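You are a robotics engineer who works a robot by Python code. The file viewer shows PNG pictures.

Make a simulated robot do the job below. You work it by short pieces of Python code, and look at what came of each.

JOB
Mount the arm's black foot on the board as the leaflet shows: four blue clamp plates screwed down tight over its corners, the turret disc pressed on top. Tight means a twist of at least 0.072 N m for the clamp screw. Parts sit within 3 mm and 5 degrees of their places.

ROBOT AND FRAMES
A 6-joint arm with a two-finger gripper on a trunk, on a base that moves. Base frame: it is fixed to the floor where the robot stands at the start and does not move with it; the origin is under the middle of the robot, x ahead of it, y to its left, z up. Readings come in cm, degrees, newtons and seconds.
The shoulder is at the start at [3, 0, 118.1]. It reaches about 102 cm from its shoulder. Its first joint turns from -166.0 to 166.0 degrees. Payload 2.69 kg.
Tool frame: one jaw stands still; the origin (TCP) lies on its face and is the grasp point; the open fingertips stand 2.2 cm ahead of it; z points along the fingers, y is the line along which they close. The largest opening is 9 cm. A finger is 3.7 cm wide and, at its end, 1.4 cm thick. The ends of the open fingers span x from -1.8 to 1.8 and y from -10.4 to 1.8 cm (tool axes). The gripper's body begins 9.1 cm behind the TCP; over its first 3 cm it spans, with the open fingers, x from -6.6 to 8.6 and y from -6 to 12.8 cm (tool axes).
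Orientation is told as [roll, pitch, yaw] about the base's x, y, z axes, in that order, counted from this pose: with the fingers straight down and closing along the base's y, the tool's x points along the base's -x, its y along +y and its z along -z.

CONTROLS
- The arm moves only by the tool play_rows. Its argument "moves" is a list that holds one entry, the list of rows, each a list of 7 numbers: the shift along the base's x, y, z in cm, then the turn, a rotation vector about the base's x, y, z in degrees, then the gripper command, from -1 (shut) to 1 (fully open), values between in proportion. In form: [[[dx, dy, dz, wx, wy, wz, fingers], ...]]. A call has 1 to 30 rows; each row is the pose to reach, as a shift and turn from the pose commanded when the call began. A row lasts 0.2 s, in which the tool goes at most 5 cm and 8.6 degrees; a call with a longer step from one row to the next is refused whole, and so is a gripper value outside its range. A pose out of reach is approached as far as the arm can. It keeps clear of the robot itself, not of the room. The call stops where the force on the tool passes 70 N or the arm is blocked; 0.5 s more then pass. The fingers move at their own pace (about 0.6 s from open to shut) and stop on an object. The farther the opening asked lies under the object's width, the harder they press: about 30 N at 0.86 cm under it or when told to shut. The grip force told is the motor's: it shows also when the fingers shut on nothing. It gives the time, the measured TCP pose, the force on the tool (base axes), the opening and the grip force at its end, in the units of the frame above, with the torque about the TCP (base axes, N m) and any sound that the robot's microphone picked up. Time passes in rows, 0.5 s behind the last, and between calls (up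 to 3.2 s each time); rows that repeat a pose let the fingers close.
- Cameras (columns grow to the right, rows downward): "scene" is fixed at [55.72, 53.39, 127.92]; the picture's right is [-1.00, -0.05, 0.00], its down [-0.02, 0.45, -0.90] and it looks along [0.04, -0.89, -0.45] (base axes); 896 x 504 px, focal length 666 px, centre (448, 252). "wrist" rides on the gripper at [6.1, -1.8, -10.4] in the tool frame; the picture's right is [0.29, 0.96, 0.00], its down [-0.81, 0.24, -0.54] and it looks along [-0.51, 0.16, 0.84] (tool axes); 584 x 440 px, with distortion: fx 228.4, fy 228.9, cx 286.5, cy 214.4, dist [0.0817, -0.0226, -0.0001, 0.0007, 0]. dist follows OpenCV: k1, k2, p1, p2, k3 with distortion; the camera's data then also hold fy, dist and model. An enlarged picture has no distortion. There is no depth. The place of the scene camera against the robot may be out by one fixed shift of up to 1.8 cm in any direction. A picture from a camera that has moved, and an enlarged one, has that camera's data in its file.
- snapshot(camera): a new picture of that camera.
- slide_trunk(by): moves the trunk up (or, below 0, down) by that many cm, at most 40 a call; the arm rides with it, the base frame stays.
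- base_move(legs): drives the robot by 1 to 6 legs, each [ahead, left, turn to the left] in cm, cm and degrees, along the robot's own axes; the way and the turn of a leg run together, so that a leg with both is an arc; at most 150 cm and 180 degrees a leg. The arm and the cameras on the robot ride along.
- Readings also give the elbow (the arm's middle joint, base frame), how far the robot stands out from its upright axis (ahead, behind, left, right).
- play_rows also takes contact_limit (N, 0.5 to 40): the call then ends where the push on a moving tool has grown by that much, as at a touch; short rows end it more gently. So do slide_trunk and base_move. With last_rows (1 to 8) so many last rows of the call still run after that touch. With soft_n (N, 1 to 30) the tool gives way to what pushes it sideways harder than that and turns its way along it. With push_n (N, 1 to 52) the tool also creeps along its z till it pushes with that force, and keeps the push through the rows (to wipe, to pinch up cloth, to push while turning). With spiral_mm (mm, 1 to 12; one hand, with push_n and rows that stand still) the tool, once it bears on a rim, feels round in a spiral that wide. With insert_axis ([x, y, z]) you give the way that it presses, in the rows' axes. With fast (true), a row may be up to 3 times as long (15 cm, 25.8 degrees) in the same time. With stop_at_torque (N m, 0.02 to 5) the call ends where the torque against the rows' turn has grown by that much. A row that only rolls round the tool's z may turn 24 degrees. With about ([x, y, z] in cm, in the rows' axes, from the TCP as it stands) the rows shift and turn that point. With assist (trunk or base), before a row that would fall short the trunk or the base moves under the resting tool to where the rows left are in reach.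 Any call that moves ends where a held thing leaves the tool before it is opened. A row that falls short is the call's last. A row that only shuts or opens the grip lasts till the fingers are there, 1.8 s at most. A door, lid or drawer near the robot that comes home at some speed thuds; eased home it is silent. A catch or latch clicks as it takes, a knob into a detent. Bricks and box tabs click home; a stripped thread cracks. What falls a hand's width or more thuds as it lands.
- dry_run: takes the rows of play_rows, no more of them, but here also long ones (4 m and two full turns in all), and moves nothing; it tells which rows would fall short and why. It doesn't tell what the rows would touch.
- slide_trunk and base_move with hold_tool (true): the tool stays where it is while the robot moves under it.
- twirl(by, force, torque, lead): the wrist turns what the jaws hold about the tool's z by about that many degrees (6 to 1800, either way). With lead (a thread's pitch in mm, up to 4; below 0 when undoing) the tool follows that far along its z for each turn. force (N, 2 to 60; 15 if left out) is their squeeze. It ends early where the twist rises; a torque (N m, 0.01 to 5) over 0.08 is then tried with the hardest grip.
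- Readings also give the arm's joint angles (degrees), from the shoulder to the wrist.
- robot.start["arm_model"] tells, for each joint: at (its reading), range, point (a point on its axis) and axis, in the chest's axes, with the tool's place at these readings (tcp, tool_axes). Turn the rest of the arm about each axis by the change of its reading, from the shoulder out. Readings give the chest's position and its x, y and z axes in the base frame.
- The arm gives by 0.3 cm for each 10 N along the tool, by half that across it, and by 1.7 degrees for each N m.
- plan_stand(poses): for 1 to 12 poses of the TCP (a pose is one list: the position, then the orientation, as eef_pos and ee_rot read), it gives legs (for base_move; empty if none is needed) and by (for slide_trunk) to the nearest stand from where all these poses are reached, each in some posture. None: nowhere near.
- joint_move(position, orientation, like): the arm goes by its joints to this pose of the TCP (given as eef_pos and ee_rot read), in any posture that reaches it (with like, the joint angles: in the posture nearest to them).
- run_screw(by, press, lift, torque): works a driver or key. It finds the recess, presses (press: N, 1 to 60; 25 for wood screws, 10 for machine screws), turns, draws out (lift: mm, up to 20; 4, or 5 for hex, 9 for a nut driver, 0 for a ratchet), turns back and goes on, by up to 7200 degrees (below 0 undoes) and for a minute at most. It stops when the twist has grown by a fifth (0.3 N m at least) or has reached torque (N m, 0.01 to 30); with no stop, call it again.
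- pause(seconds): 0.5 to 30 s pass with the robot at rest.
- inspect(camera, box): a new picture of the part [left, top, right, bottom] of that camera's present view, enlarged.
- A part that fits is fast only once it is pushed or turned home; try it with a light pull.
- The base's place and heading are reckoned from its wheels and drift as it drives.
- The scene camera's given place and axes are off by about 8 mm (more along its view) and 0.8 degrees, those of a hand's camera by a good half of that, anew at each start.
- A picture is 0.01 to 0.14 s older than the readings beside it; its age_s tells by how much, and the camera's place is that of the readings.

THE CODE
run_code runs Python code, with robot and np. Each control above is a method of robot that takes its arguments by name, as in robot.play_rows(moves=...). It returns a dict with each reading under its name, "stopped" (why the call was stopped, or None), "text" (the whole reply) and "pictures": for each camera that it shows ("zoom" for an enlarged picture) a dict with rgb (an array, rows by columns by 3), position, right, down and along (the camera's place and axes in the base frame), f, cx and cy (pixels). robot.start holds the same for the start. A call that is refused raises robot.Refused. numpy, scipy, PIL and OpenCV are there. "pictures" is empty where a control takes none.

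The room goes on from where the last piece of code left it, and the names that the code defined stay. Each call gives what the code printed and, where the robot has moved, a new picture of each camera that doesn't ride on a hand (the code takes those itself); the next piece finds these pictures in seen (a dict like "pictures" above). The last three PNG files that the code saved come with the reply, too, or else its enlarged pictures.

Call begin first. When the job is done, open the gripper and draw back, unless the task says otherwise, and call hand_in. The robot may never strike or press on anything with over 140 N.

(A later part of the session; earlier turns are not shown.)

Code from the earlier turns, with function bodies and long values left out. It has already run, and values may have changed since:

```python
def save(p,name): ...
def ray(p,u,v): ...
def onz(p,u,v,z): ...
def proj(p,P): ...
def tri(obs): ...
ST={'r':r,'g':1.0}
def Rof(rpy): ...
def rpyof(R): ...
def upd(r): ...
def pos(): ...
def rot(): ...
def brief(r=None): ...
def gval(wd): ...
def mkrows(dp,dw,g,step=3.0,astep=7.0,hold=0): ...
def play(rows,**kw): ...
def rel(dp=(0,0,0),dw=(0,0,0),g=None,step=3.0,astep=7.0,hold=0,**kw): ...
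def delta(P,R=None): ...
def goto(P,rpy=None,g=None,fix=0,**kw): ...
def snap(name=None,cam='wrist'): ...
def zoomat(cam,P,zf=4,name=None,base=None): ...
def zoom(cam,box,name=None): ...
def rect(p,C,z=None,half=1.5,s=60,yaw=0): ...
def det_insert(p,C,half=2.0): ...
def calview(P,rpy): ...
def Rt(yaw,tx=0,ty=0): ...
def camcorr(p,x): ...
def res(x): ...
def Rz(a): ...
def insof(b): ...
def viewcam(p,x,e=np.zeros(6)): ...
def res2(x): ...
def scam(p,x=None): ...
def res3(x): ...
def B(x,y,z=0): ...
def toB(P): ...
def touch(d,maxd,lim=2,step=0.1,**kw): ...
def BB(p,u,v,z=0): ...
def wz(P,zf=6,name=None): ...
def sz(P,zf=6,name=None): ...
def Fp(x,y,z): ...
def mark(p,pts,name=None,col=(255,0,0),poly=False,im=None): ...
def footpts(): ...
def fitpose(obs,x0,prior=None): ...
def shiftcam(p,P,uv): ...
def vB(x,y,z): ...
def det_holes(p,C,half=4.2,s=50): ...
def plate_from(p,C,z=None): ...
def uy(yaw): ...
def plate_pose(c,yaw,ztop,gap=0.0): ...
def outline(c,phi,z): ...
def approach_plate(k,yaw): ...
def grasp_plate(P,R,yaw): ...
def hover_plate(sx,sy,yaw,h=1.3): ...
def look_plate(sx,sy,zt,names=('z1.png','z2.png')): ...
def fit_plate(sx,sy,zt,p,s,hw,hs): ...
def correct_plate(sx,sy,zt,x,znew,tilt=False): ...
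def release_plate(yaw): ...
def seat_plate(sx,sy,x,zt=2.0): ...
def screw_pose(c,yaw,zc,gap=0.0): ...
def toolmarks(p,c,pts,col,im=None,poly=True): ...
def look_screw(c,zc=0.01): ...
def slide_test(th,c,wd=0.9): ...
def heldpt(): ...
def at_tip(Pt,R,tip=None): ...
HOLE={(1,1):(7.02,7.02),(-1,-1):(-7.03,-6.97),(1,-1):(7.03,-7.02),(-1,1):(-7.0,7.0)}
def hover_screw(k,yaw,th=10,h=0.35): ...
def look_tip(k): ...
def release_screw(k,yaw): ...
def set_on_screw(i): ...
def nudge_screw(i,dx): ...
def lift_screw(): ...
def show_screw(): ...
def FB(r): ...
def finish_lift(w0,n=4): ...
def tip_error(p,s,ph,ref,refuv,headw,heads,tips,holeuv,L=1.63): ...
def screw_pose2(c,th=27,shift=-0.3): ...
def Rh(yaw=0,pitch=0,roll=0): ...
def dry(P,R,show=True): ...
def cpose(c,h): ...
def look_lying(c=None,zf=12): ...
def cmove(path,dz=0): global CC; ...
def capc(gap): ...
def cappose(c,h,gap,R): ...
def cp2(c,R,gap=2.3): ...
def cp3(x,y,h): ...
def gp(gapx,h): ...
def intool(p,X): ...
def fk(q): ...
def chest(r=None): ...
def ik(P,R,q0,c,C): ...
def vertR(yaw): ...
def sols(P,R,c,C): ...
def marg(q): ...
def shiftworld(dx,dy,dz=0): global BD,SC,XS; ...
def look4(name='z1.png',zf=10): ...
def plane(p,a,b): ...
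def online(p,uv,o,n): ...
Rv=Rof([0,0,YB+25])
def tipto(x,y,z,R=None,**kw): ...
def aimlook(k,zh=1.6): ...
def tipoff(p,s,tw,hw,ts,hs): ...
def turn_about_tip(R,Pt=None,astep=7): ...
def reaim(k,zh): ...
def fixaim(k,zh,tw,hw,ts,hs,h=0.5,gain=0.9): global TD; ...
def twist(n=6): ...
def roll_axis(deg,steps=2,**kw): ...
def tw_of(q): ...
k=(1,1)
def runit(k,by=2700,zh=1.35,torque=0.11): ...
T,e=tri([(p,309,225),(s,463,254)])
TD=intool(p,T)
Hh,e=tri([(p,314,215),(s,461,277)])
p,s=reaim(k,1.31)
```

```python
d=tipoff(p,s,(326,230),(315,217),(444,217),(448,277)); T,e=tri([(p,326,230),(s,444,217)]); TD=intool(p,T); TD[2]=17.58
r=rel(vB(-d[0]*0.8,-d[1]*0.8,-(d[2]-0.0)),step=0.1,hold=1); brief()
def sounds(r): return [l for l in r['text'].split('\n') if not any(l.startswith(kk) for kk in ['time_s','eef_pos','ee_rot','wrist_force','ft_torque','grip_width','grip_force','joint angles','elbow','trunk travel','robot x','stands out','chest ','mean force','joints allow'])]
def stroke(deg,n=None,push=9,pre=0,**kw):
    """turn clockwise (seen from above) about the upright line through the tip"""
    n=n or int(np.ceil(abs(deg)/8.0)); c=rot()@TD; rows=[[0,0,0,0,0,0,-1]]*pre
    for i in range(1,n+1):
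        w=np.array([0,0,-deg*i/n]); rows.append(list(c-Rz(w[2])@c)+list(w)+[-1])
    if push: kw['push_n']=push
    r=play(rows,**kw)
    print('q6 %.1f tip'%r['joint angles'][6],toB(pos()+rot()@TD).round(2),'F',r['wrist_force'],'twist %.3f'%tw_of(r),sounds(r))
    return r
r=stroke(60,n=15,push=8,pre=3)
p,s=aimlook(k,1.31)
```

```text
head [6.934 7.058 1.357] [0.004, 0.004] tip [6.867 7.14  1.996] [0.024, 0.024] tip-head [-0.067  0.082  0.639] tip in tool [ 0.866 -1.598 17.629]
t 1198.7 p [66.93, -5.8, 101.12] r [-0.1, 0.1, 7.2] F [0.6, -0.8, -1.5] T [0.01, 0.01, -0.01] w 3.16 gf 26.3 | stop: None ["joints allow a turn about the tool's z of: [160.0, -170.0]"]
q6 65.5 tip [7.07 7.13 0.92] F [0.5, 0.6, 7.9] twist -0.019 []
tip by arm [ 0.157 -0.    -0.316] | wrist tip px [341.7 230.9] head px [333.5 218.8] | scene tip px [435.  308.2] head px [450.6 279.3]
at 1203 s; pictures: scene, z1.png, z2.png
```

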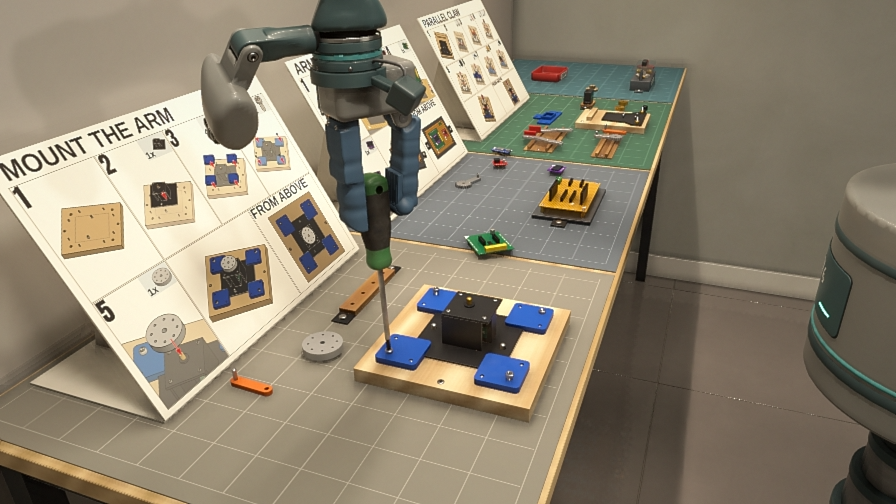

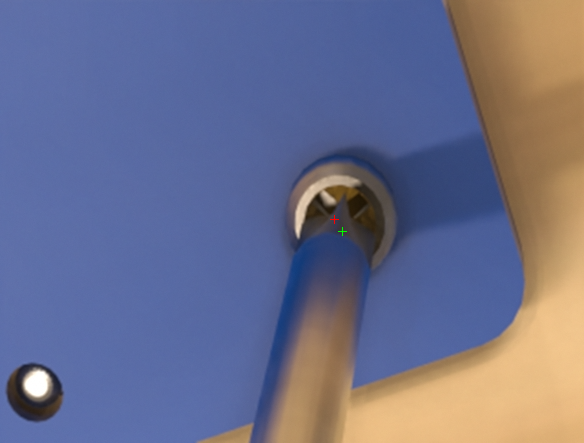

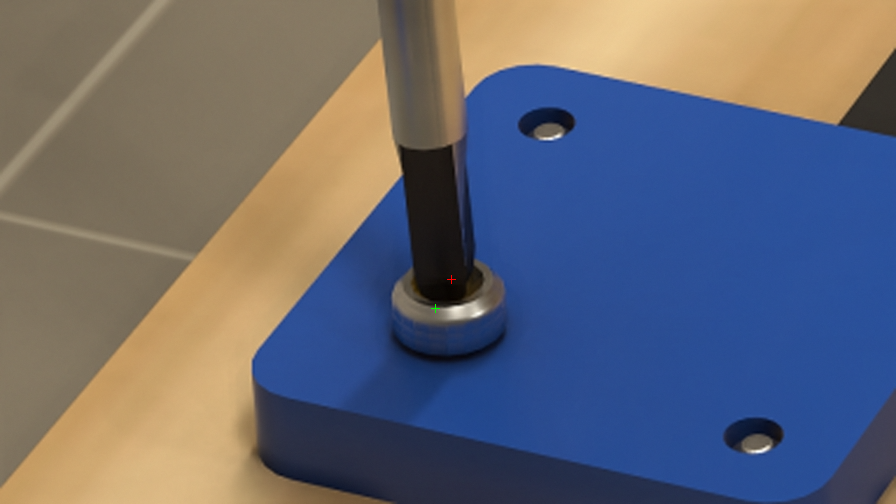

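```python
dx=rot()[:,0]*1.25; dx[2]=0
rows=[list(dx*(i+1)/10)+[0,0,0,-1] for i in range(10)]; rows+= [rows[-1]]*4
r=play(rows,push_n=7); brief(); print('F in tool',rot().T@np.array(r['mean force']),'T in tool',rot().T@np.array(r['ft_torque']))
p,s=aimlook(k,1.31)
```

```text
t 1205.8 p [67.38, -6.2, 100.72] r [0.2, -0.6, -52.6] F [1.5, 0.3, 6.4] T [-0.04, -0.25, 0.01] w 3.16 gf 25.9 | stop: None ['mean force: [2.04, 0.05, 6.18]', "joints allow a turn about the tool's z of: [100.0, -230.0]"]
F in tool [-1.264  1.672 -6.161] T in tool [-0.174 -0.184 -0.009]
tip by arm [-0.726  0.791 -0.275] | wrist tip px [378.2  82.9] head px [315.2 211.2] | scene tip px [492.2 380.9] head px [450.6 279.3]
at 1206 s; pictures: scene, z1.png, z2.png
```

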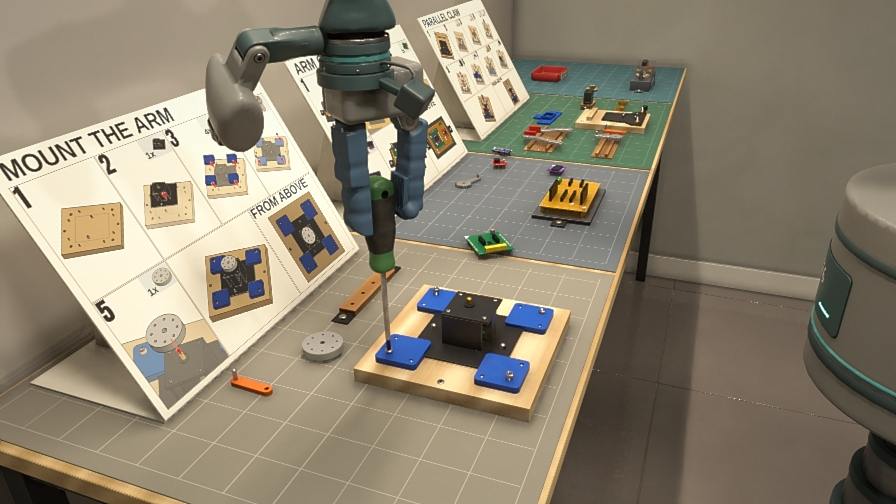

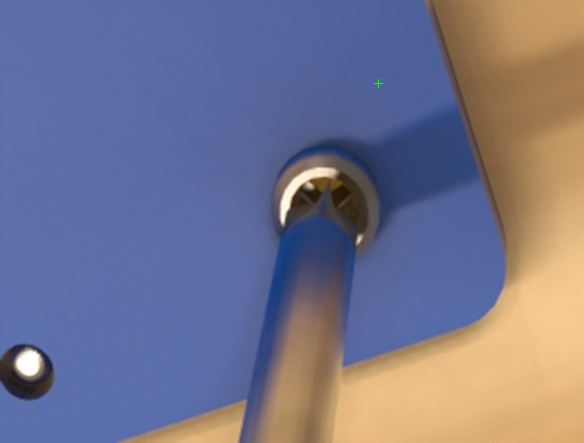

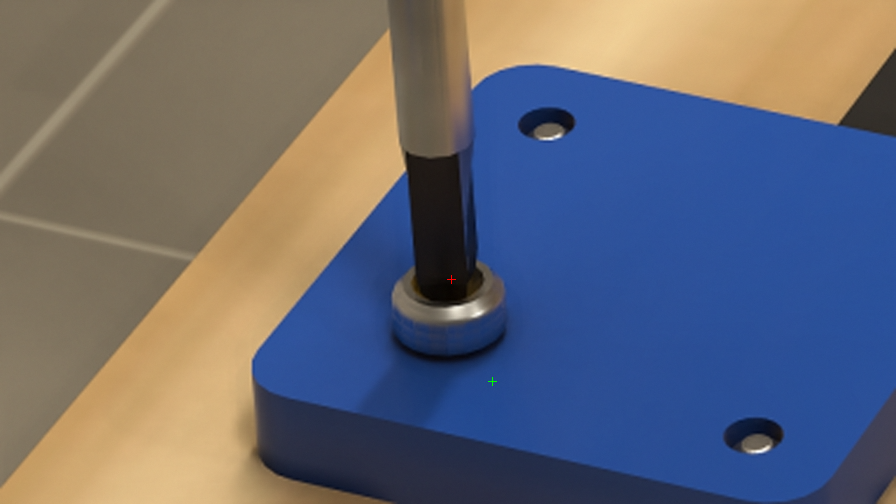

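```python
def tip_from_wrist(p,uv,L=17.58):
    O,d=ray(p,*uv); o=intool(p,O); dd=p['TR'].T@d; return o+dd*(L-o[2])/dd[2]
r=rel(rot()@np.array([-0.12,0.15,0]),step=0.1,hold=3); print('F in tool',rot().T@np.array(r['mean force']))
p=wz(B(*HOLE[k],1.3),14,'z1.png')
print(tip_from_wrist(p,proj(p,B(*HOLE[k],1.1))[0]))
```

```text
F in tool [-0.35   0.539 -6.039]
[-0.128 -1.9   17.58 ]
at 1207 s; pictures: scene, z1.png
```

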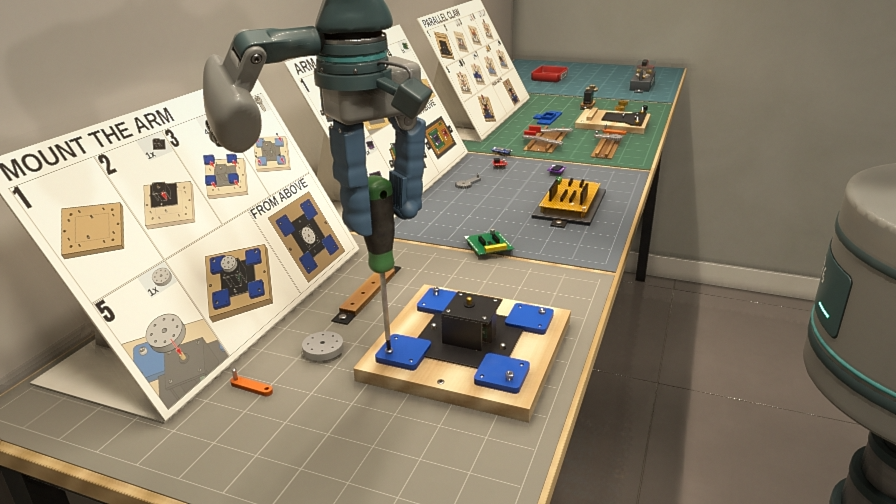

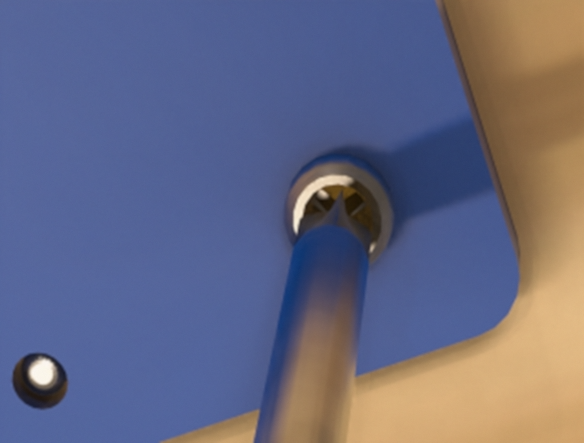

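```python
TD=tip_from_wrist(p,(339,208)); print(TD, toB(p['TP']+p['TR']@TD))
TD[1]-=0.03
for i in range(3): r=stroke(30,n=5)
p=wz(B(*HOLE[k],1.3),14,'z1.png'); s=sz(B(*HOLE[k],1.6),14,'z2.png')
r=rel([0,0,1.3],step=0.2,hold=1)
p=wz(B(*HOLE[k],1.3),14,'z3.png')
```

```text
[-0.116 -1.797 17.58 ] [6.978 7.115 1.151]
q6 95.0 tip [6.84 7.11 1.02] F [0.0, 0.6, 7.9] twist -0.010 []
q6 124.5 tip [6.87 7.14 0.93] F [0.5, -0.7, 8.2] twist -0.047 []
q6 154.4 tip [6.94 7.19 1.04] F [0.5, -1.0, 8.5] twist -0.015 []
at 1213 s; pictures: scene, z1.png, z2.png, z3.png
```

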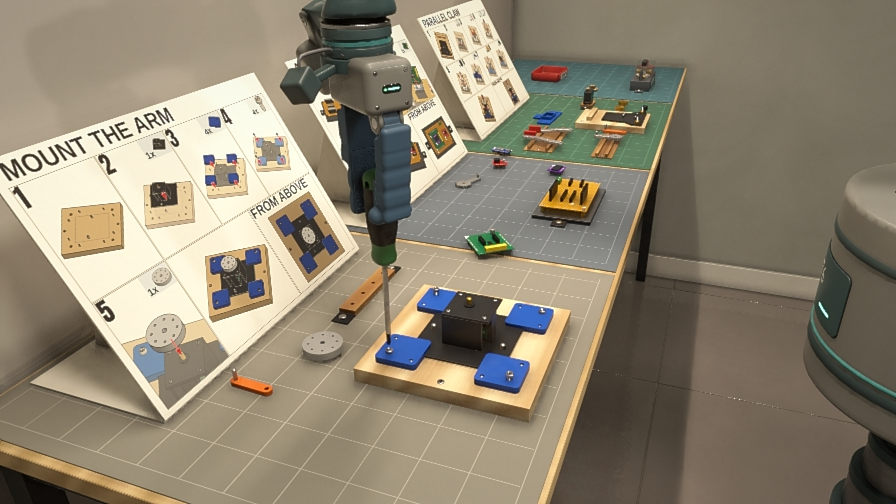

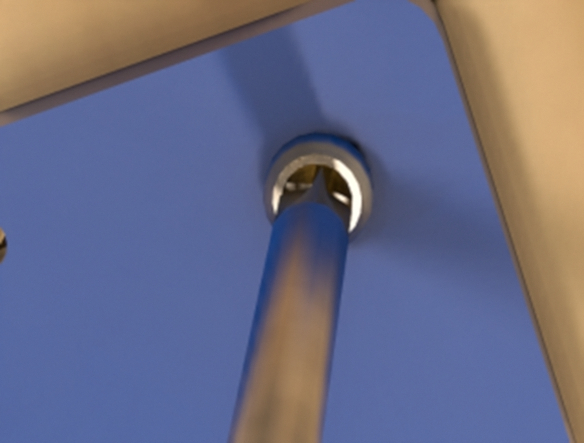

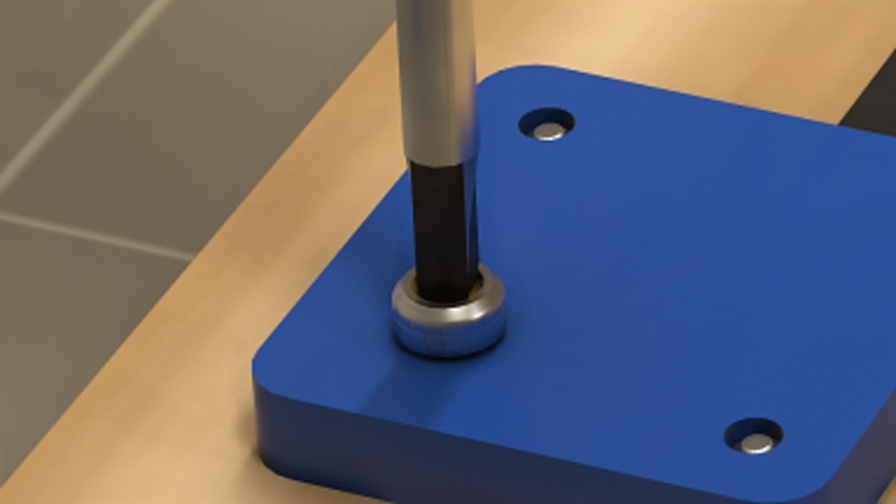

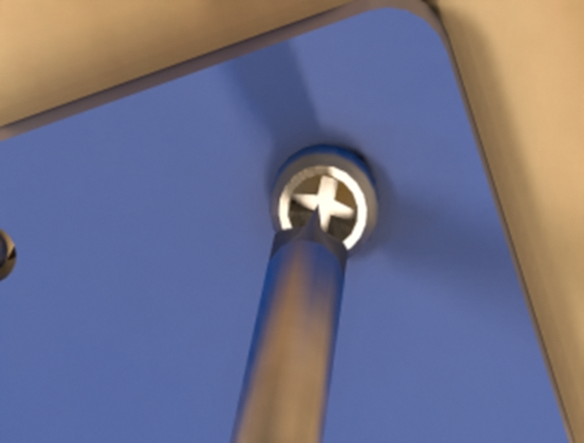

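```python
TD=np.array([-0.15,-1.82,17.58]); CEN={(1,1):(6.95,7.08)}
def upright():
    R=rot(); y=np.degrees(np.arctan2(R[1,1],R[0,1]))-90; return Rof([0,0,y])
def backturn(k,deg,zt):
    global r
    for i in range(2): stroke(-deg/2,push=0)
    r=turn_about_tip(upright(),B(*CEN[k],zt+0.35))
    print('tip',toB(pos()+rot()@TD))
backturn(k,270,1.3)
p,s=aimlook(k,1.3)
```

```text
q6 22.0 tip [6.67 7.06 1.76] F [-0.8, -0.2, -1.3] twist 0.002 []
q6 -115.6 tip [6.61 6.95 1.75] F [0.4, -0.9, -0.9] twist -0.005 []
tip [7.015 7.169 1.771]
tip by arm [-0.009  0.177  0.455] | wrist tip px [288.6 232.3] head px [311.1 212.2] | scene tip px [438.7 245.2] head px [450.6 280.4]
at 1222 s; pictures: scene, z1.png, z2.png
```

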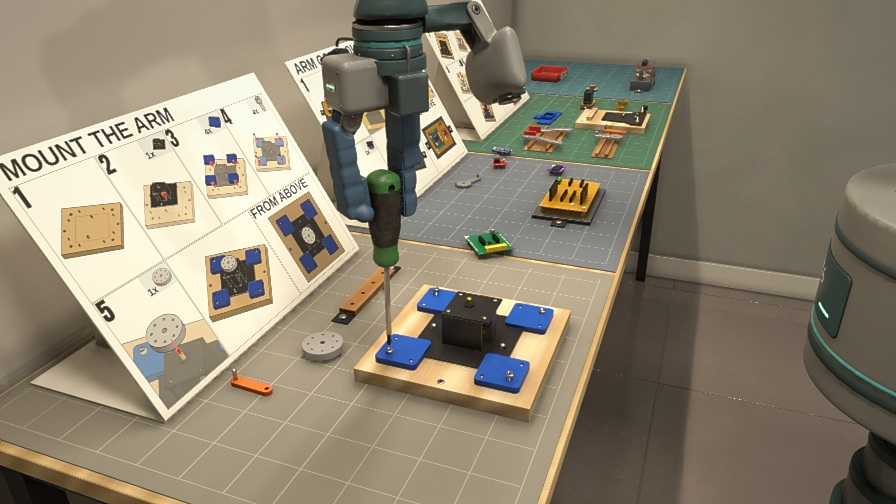

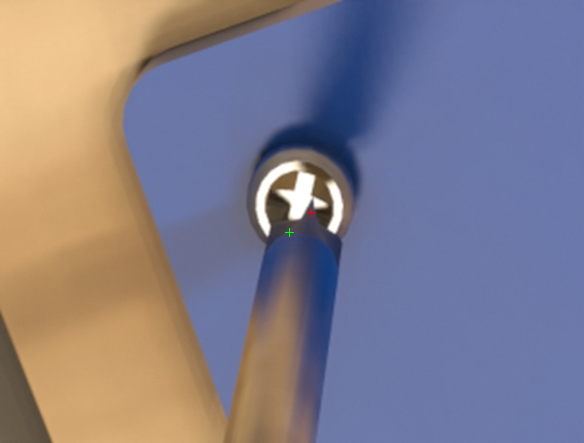

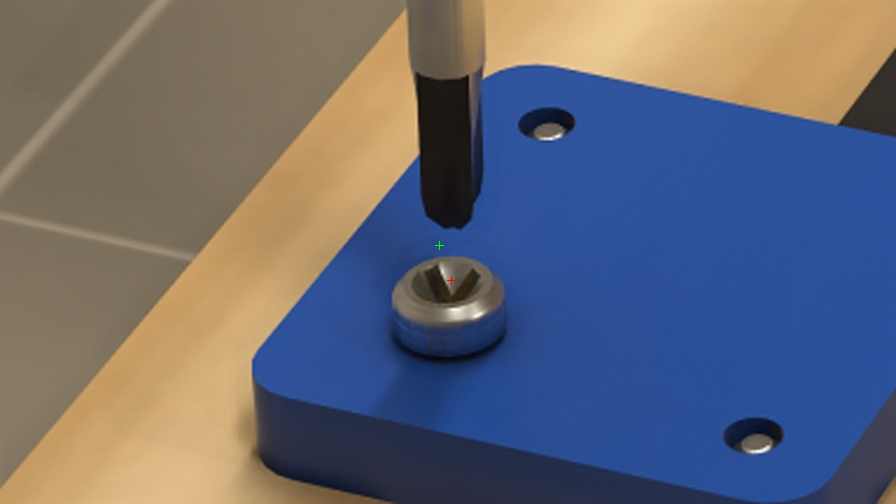

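```python
TD=tip_from_wrist(p,(309,212)); print(TD)
def engage(push=9):
    r=rel([0,0,-0.45],step=0.15)
    r=play([[0,0,0,0,0,0,-1]]*5,push_n=push); print('engaged: tip',toB(pos()+rot()@TD).round(2),'F',r['mean force'],sounds(r))
def drive(qmax=160,step=15,n=3,thr=0.045,stop=0.10):
    log=[]
    while ST['r']['joint angles'][6]+step<=qmax:
        r=stroke(step,n=n,stop_at_torque=stop); t=tw_of(r); log.append(t)
        if r['stopped'] or t>thr: return True
    return False
engage(); print(drive())
p=wz(B(*HOLE[k],1.3),14,'z1.png'); s=sz(B(*HOLE[k],1.6),14,'z2.png')
```

```text
[ 0.056 -1.7   17.58 ]
engaged: tip [7.09 7.05 0.89] F [-0.65, 0.2, 5.57] []
q6 -100.3 tip [7.17 6.89 0.95] F [-0.8, -0.2, 7.4] twist 0.016 []
q6 -84.6 tip [7.09 6.81 0.86] F [-1.2, -0.1, 9.3] twist 0.039 []
q6 -68.9 tip [6.95 6.82 0.89] F [-1.6, 0.2, 8.9] twist 0.024 []
q6 -54.1 tip [7.   7.   0.89] F [-2.0, 0.6, 7.8] twist 0.013 []
q6 -38.9 tip [6.99 6.85 0.85] F [-0.2, 1.0, 7.3] twist -0.030 []
q6 -23.2 tip [7.04 6.97 0.95] F [-1.6, 1.2, 7.7] twist 0.020 []
q6 -8.5 tip [6.96 7.04 0.93] F [-1.3, 1.3, 5.3] twist -0.019 []
q6 7.0 tip [6.98 6.99 0.82] F [-1.0, 1.6, 7.6] twist -0.025 []
q6 21.5 tip [7.08 6.98 0.84] F [0.2, 2.6, 7.1] twist -0.007 []
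q6 36.6 tip [6.96 6.97 1.01] F [0.3, 0.8, 6.1] twist -0.050 []
q6 51.0 tip [6.96 6.89 0.85] F [-0.5, 0.7, 7.3] twist 0.034 []
q6 65.4 tip [6.92 7.02 0.85] F [0.3, 0.2, 9.0] twist 0.002 []
q6 79.7 tip [6.96 6.95 0.93] F [-0.5, 0.5, 8.7] twist -0.016 []
q6 94.4 tip [6.79 6.94 0.93] F [0.0, 0.4, 9.0] twist -0.003 []
q6 109.4 tip [6.79 7.05 0.9 ] F [1.1, 0.4, 7.1] twist 0.011 []
q6 123.4 tip [6.65 7.06 0.91] F [-0.2, 1.4, 8.3] twist -0.038 []
q6 138.0 tip [6.79 7.02 0.82] F [-0.5, 1.9, 9.2] twist 0.019 []
q6 153.0 tip [6.85 6.89 0.84] F [0.1, 0.9, 10.1] twist -0.037 []
False
at 1243 s; pictures: scene, z1.png, z2.png
```

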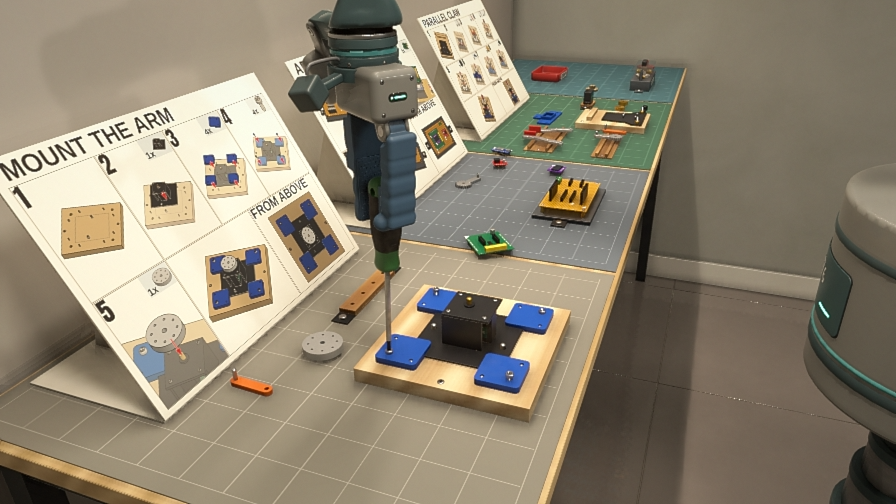

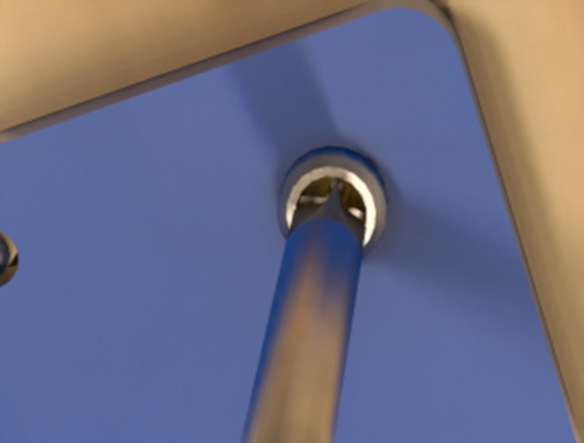

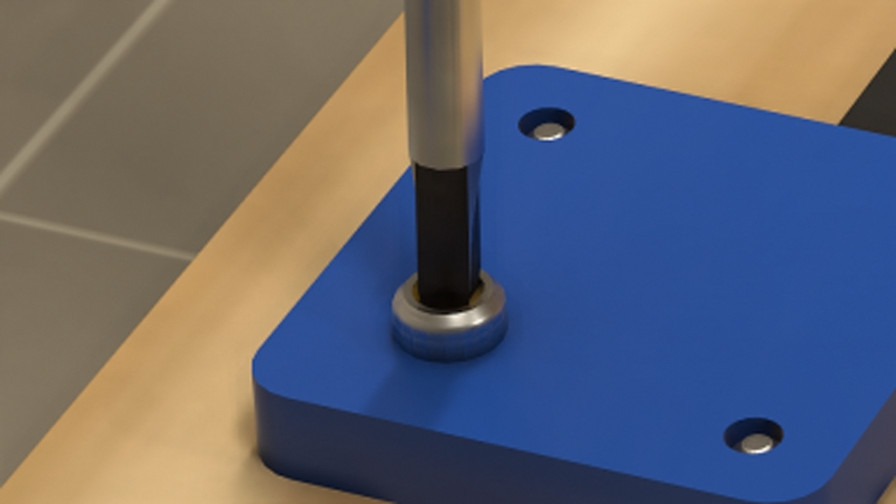

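```python
TD=tip_from_wrist(p,(333,203)); print(TD)
r=rel([0,0,1.3],step=0.2,hold=1)
CEN[k]=(6.95,7.03)
backturn(k,270,1.25)
p,s=aimlook(k,1.25)
```

```text
[ 0.278 -1.62  17.58 ]
q6 21.7 tip [7.12 6.73 1.68] F [-0.2, -0.1, -0.6] twist 0.003 []
q6 -115.0 tip [6.96 6.97 1.81] F [0.1, 0.3, -0.5] twist -0.012 []
tip [6.924 6.806 1.443]
tip by arm [ 0.005 -0.243  0.215] | wrist tip px [353.2 199.2] head px [326.  204.3] | scene tip px [462.1 246.5] head px [451.  285.6]
at 1253 s; pictures: scene, z1.png, z2.png
```

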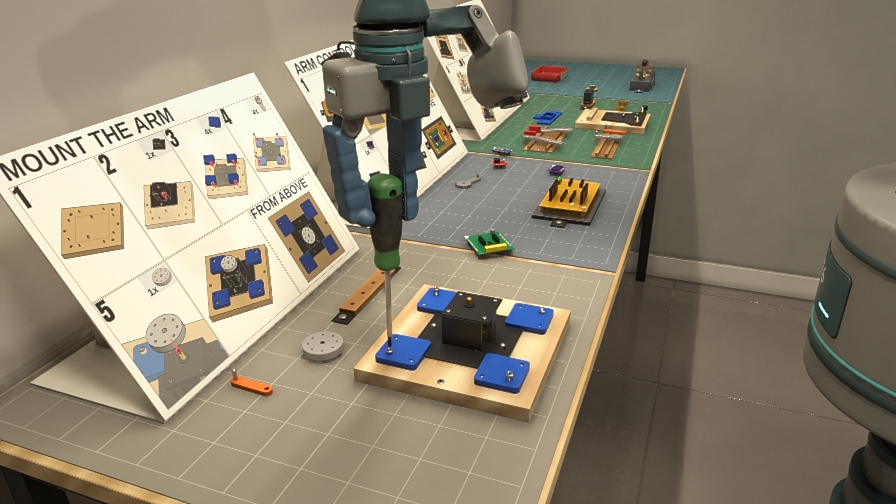

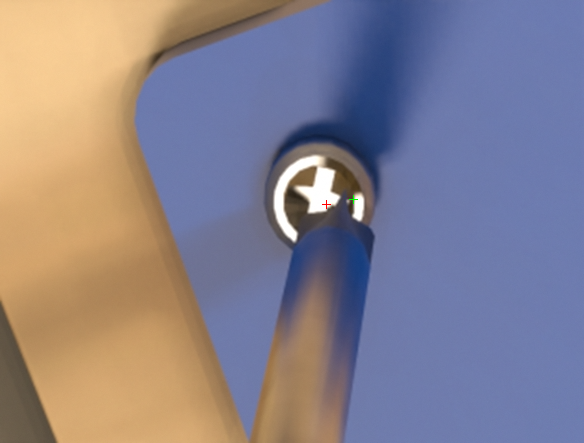

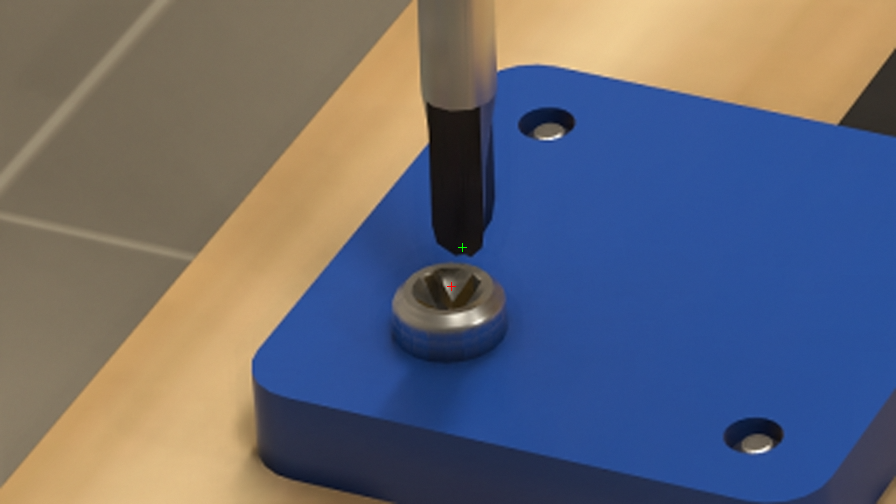

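```python
d=tipoff(p,s,(343,208),(319,200),(459,254),(448,286)); TD=tip_from_wrist(p,(343,208)); print(TD)
r=rel(vB(-d[0]*0.9,-d[1]*0.9,0.1),step=0.1,hold=1)
engage(); print(drive(step=10,n=2,thr=0.06,stop=0.09))
p=wz(B(*HOLE[k],1.3),14,'z1.png'); s=sz(B(*HOLE[k],1.6),14,'z2.png')
```

```text
head [6.971 7.051 1.253] [0.02, 0.02] tip [6.913 6.879 1.468] [0.007, 0.007] tip-head [-0.058 -0.172  0.215] tip in tool [ 0.193 -1.685 17.577]
[ 0.19  -1.679 17.58 ]
engaged: tip [6.87 7.15 0.94] F [-0.56, -0.46, 5.85] []
q6 -105.5 tip [6.92 7.17 0.84] F [-0.8, -0.9, 7.6] twist 0.008 []
q6 -95.0 tip [6.93 7.19 0.82] F [-0.7, -0.2, 7.3] twist 0.031 []
q6 -84.2 tip [6.99 7.18 0.89] F [-1.0, -1.5, 8.4] twist 0.014 []
q6 -73.8 tip [6.89 7.19 0.93] F [0.8, -0.1, 7.2] twist -0.016 []
q6 -63.9 tip [7.03 7.09 0.97] F [0.2, -0.4, 9.1] twist 0.019 []
q6 -53.2 tip [7.14 7.15 0.86] F [-0.1, -2.0, 8.4] twist -0.029 []
q6 -43.2 tip [7.11 7.12 0.83] F [0.7, 0.4, 8.1] twist -0.021 []
q6 -33.0 tip [7.12 7.09 0.83] F [-0.4, -0.8, 7.8] twist 0.025 []
q6 -23.0 tip [7.08 7.14 0.81] F [-0.8, -0.9, 9.0] twist 0.031 []
q6 -13.0 tip [7.1  7.07 0.9 ] F [-0.3, -0.2, 7.6] twist 0.025 []
q6 -3.2 tip [7.1  7.07 0.93] F [-0.2, -1.3, 8.4] twist 0.039 []
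q6 7.0 tip [7.18 7.04 0.94] F [-0.1, -1.5, 9.7] twist 0.064 []
True
at 1268 s; pictures: scene, z1.png, z2.png
```

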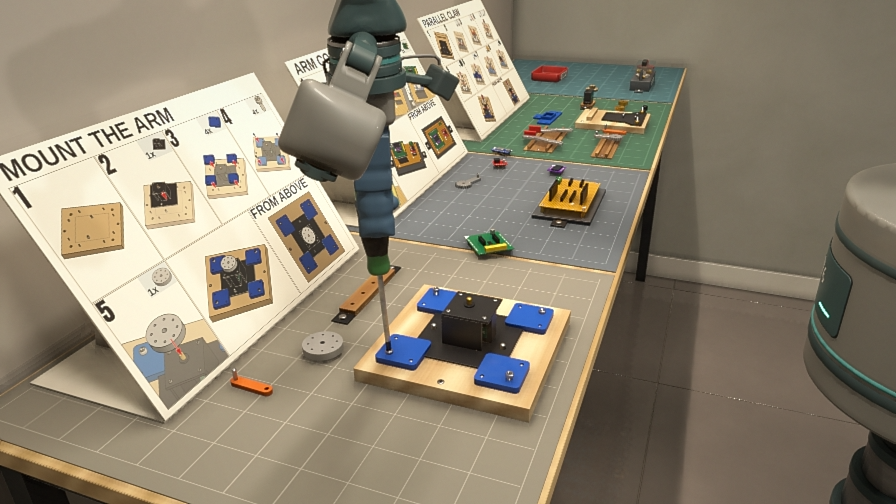

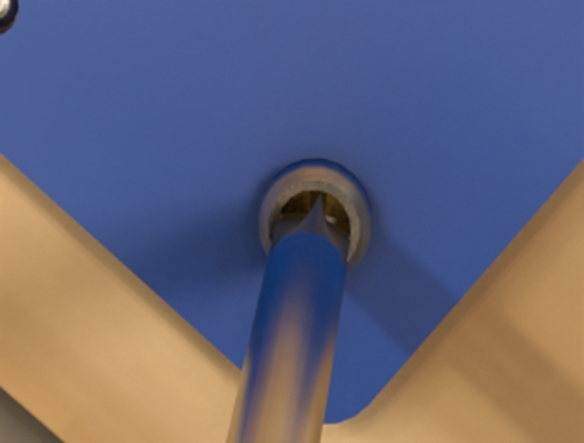

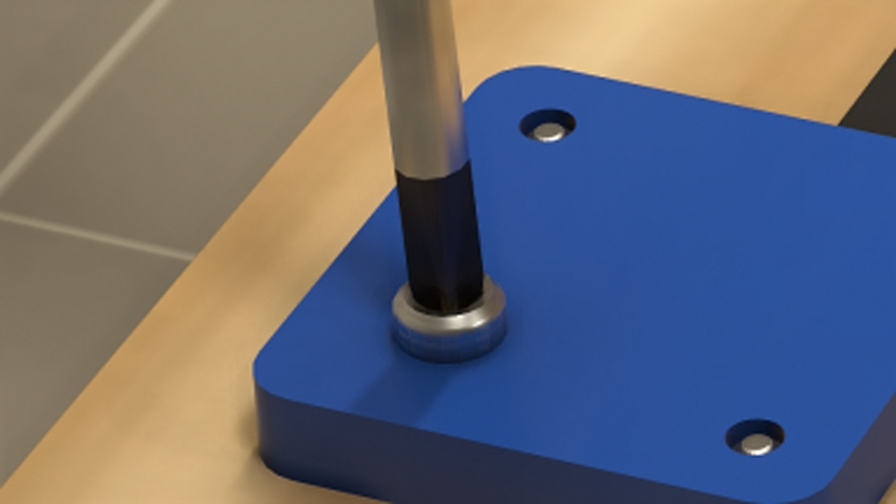

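```python
def decay(n=4):
    out=[]
    for i in range(n):
        q=upd(robot.pause(seconds=0.5)); out.append(round(float(tw_of(dict(ft_torque=q['ft_torque'],wrist_force=q['mean force']))),3))
    print('    at rest',out,'mean %.3f'%np.mean(out)); return np.mean(out)
decay()
for i in range(4):
    r=stroke(6,n=1); t=tw_of(r); m=decay()
    if t>0.12 or m>0.09: break
```

```text
at rest [0.039, 0.041, -0.041, 0.02] mean 0.015
q6 13.0 tip [7.11 7.19 0.91] F [0.0, -1.1, 8.3] twist 0.051 []
    at rest [0.003, 0.061, -0.024, 0.036] mean 0.019
q6 18.7 tip [7.1  7.09 1.02] F [-1.3, -0.1, 9.1] twist 0.129 []
    at rest [0.065, 0.058, 0.033, 0.036] mean 0.048
at 1275 s; pictures: scene
```

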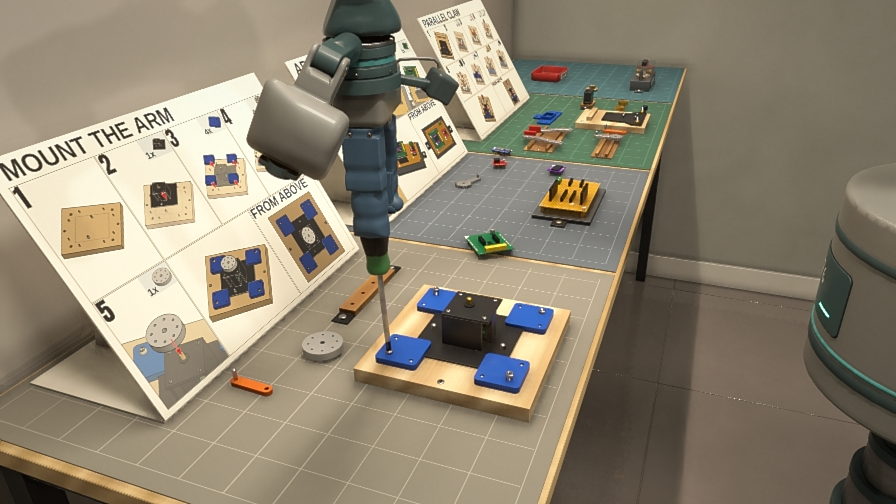

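```python
def twist_test(lim=0.095,deg=15,n=4):
    r=stroke(-2,n=1); r=play([[0,0,0,0,0,0,-1]]*3,push_n=10); m=decay(4); q0=ST['r']['joint angles'][6]
    r=stroke(deg,n=n,push=10,stop_at_torque=lim); print('turned',round(r['joint angles'][6]-q0,1),'stopped',r['stopped']); return r
r=twist_test()
```

```text
q6 17.3 tip [7.12 7.1  1.02] F [-0.5, -1.4, 6.7] twist 0.014 []
    at rest [-0.02, 0.007, 0.052, -0.004] mean 0.009
q6 31.9 tip [7.16 6.99 0.79] F [-1.3, -0.8, 9.5] twist 0.065 []
turned 14.6 stopped None
at 1281 s; pictures: scene
```

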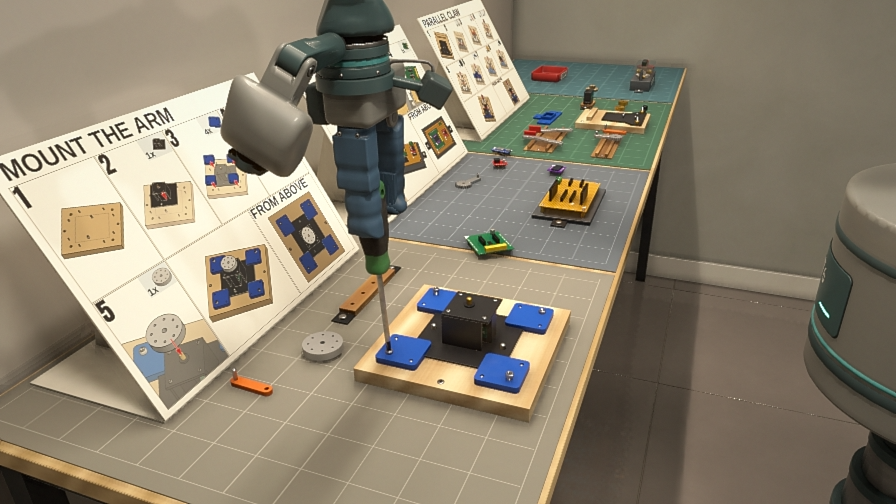

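```python
for i in range(3):
    r=twist_test()
    if r['stopped']: break
p=wz(B(*HOLE[k],1.3),14,'z1.png'); s=sz(B(*HOLE[k],1.6),14,'z2.png')
```

```text
q6 30.4 tip [7.1  6.98 0.8 ] F [0.0, -1.3, 8.3] twist -0.076 []
    at rest [0.034, 0.008, 0.021, 0.011] mean 0.018
q6 36.4 tip [7.06 6.93 1.01] F [0.2, -0.9, -0.2] twist 0.021 ['stopped in row 3: the torque grew by the amount asked; the commanded pose is now the measured one']
turned 6.5 stopped stopped in row 3: the torque grew by the amount asked; the commanded pose is now the measured one
at 1286 s; pictures: scene, z1.png, z2.png
```

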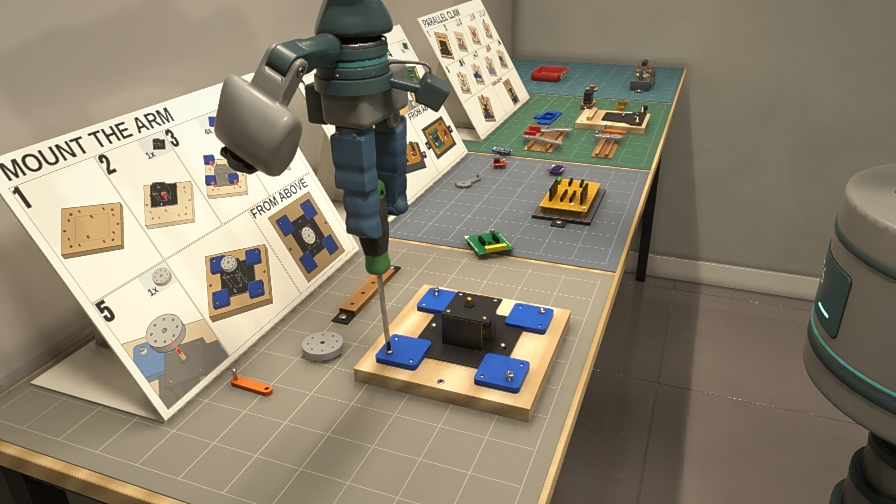

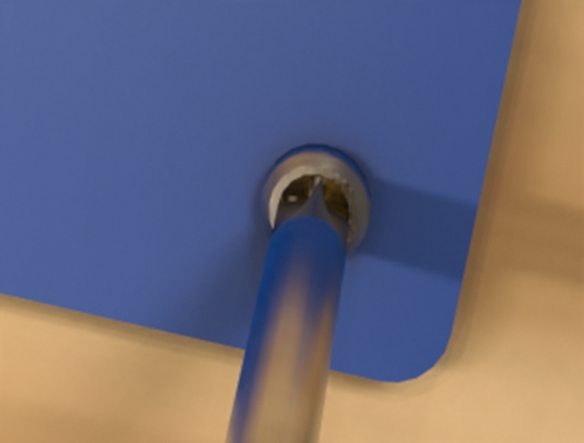

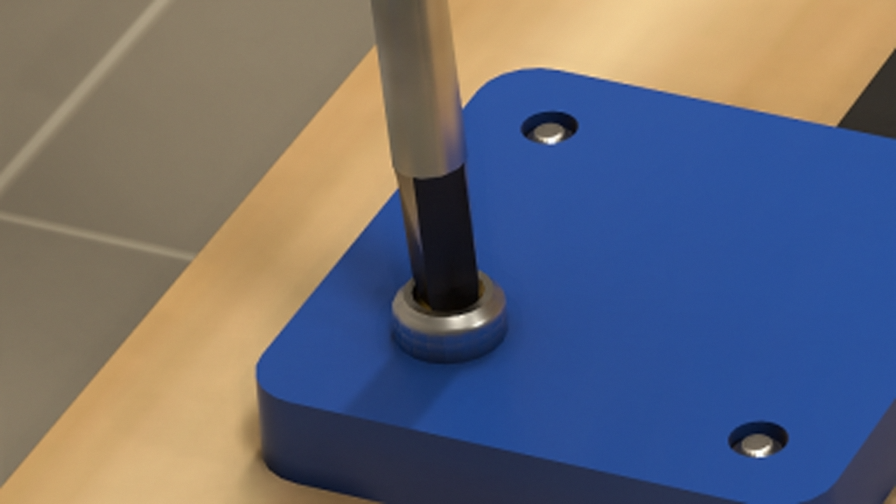

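```python
r=play([[0,0,0,0,0,0,-1]]*5,push_n=10)
r=stroke(14,n=4,push=10,stop_at_torque=0.15); decay(3)
r=twist_test(lim=0.095,deg=8,n=3)
r=rel([0,0,1.6],step=0.2,hold=1); brief()
p=wz(B(*HOLE[k],1.3),14,'z1.png'); s=sz(B(5.8,5.8,1.0),10,'z2.png')
```

```text
q6 49.9 tip [7.24 7.09 0.74] F [-0.4, 1.3, 9.2] twist 0.128 []
    at rest [0.06, 0.026, 0.022] mean 0.036
q6 48.0 tip [7.09 6.94 0.84] F [0.2, -0.6, 8.2] twist 0.002 []
    at rest [0.025, -0.002, -0.01, 0.01] mean 0.006
q6 50.7 tip [7.21 6.96 0.9 ] F [-0.5, 0.2, 0.2] twist 0.018 ['stopped in row 3: the torque grew by the amount asked; the commanded pose is now the measured one']
turned 2.7 stopped stopped in row 3: the torque grew by the amount asked; the commanded pose is now the measured one
t 1296.9 p [67.67, -6.18, 102.14] r [-1.5, 0.0, -36.6] F [0.3, -0.5, -1.2] T [-0.01, 0.0, -0.02] w 3.16 gf 25.5 | stop: None ["joints allow a turn about the tool's z of: [120.0, -220.0]"]
at 1297 s; pictures: scene, z1.png, z2.png
```

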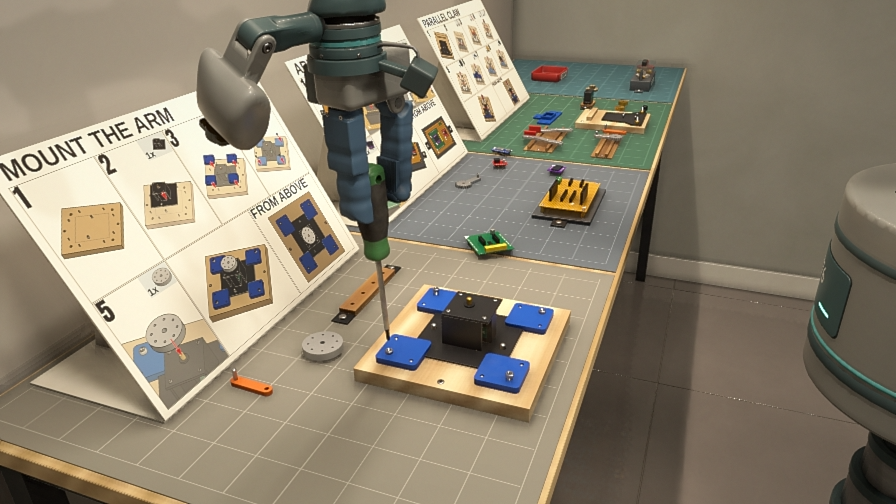

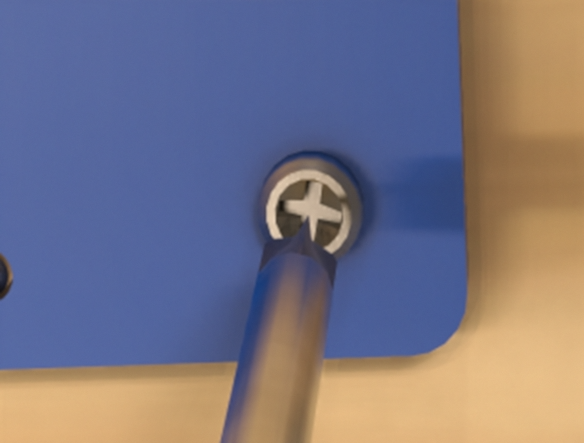

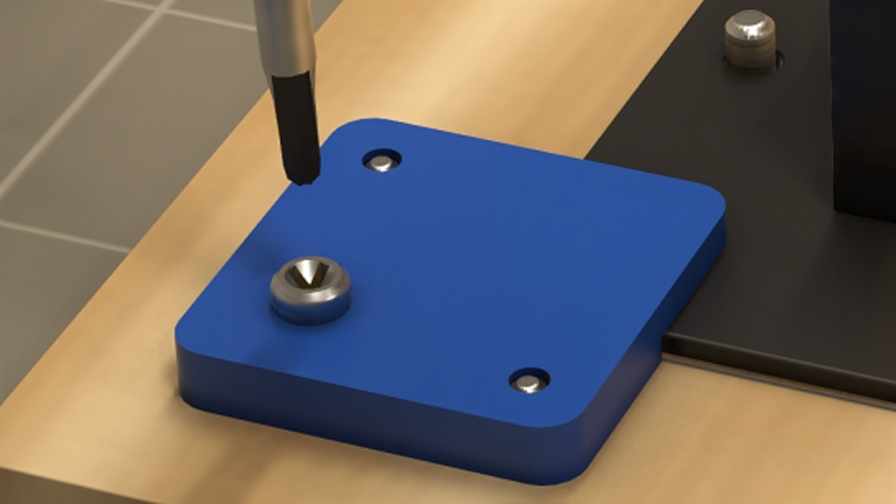

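```python
TD=tip_from_wrist(p,(306,229)); print(TD)
r=rel([0,0,6],step=1.5); r=turn_about_tip(Rv)
k=(1,-1)
r=tipto(*HOLE[k],8.5,step=2.0,hold=1); r=tipto(*HOLE[k],3.5,step=1.0,hold=1); r=tipto(*HOLE[k],2.2,step=0.3,hold=2,contact_limit=3); brief(); print(r['joint angles'])
p,s=aimlook(k)
```

```text
[ 0.427 -1.578 17.58 ]
t 1305.8 p [62.16, -19.34, 101.95] r [-0.1, -0.2, 7.5] F [0.7, -0.3, -0.7] T [0.01, 0.0, 0.05] w 3.16 gf 25.6 | stop: None ['mean force: [-0.07, 0.15, -0.82]', "joints allow a turn about the tool's z of: [170.0, -160.0]"]
[-21.1, 41.9, 0.0, 75.5, -0.1, 62.1, -4.1]
tip by arm [0.119 0.016 0.588] | wrist tip px [311.3 231.1] head px [322.  203.5] | scene tip px [430.9 218.6] head px [445.2 275.7]
at 1306 s; pictures: scene, z1.png, z2.png
```

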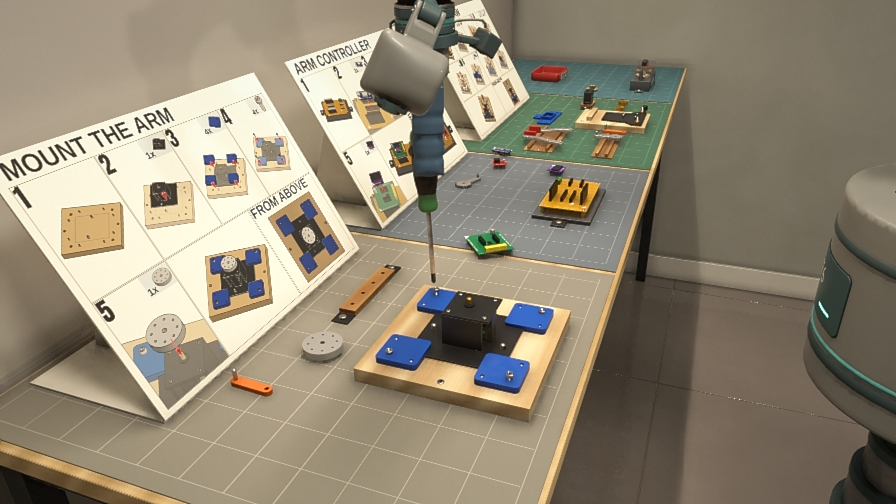

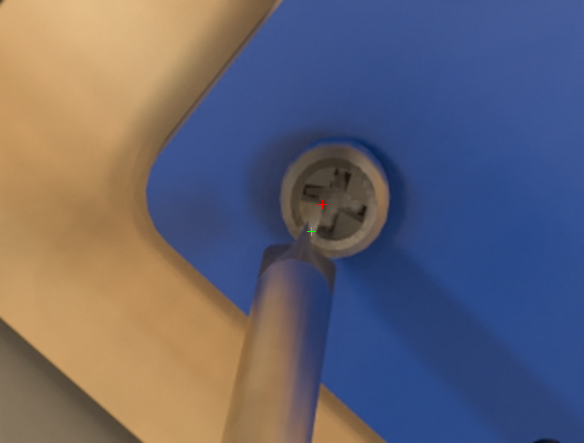

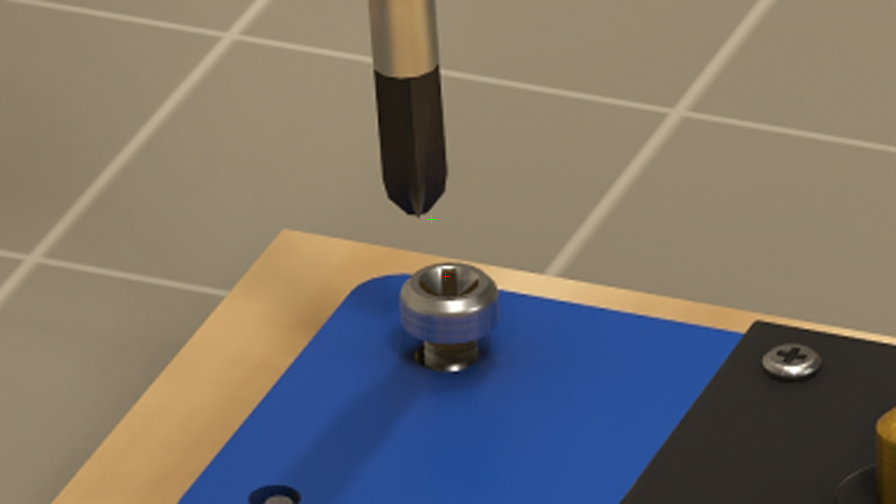

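```python
p,s=fixaim(k,1.6,(305,232),(333,202),(417,214),(448,280),gain=0.9)
```

```text
head [ 6.966 -6.959  1.598] [0.008, 0.008] tip [ 7.236 -7.024  2.198] [0.053, 0.053] tip-head [ 0.271 -0.065  0.6  ] tip in tool [ 0.356 -1.633 17.571]
t 1306.9 p [61.92, -19.14, 101.86] r [-0.1, -0.2, 7.5] F [-0.8, -0.2, -1.4] T [0.02, -0.04, 0.01] w 3.16 gf 25.4 | stop: None ['mean force: [-0.22, 0.24, -1.2]', "joints allow a turn about the tool's z of: [170.0, -160.0]"]
tip by arm [-0.137  0.116  0.483] | wrist tip px [330.  215.9] head px [310.9 206.4] | scene tip px [452.9 238.3] head px [445.2 275.7]
at 1307 s; pictures: scene, z1.png, z2.png
```

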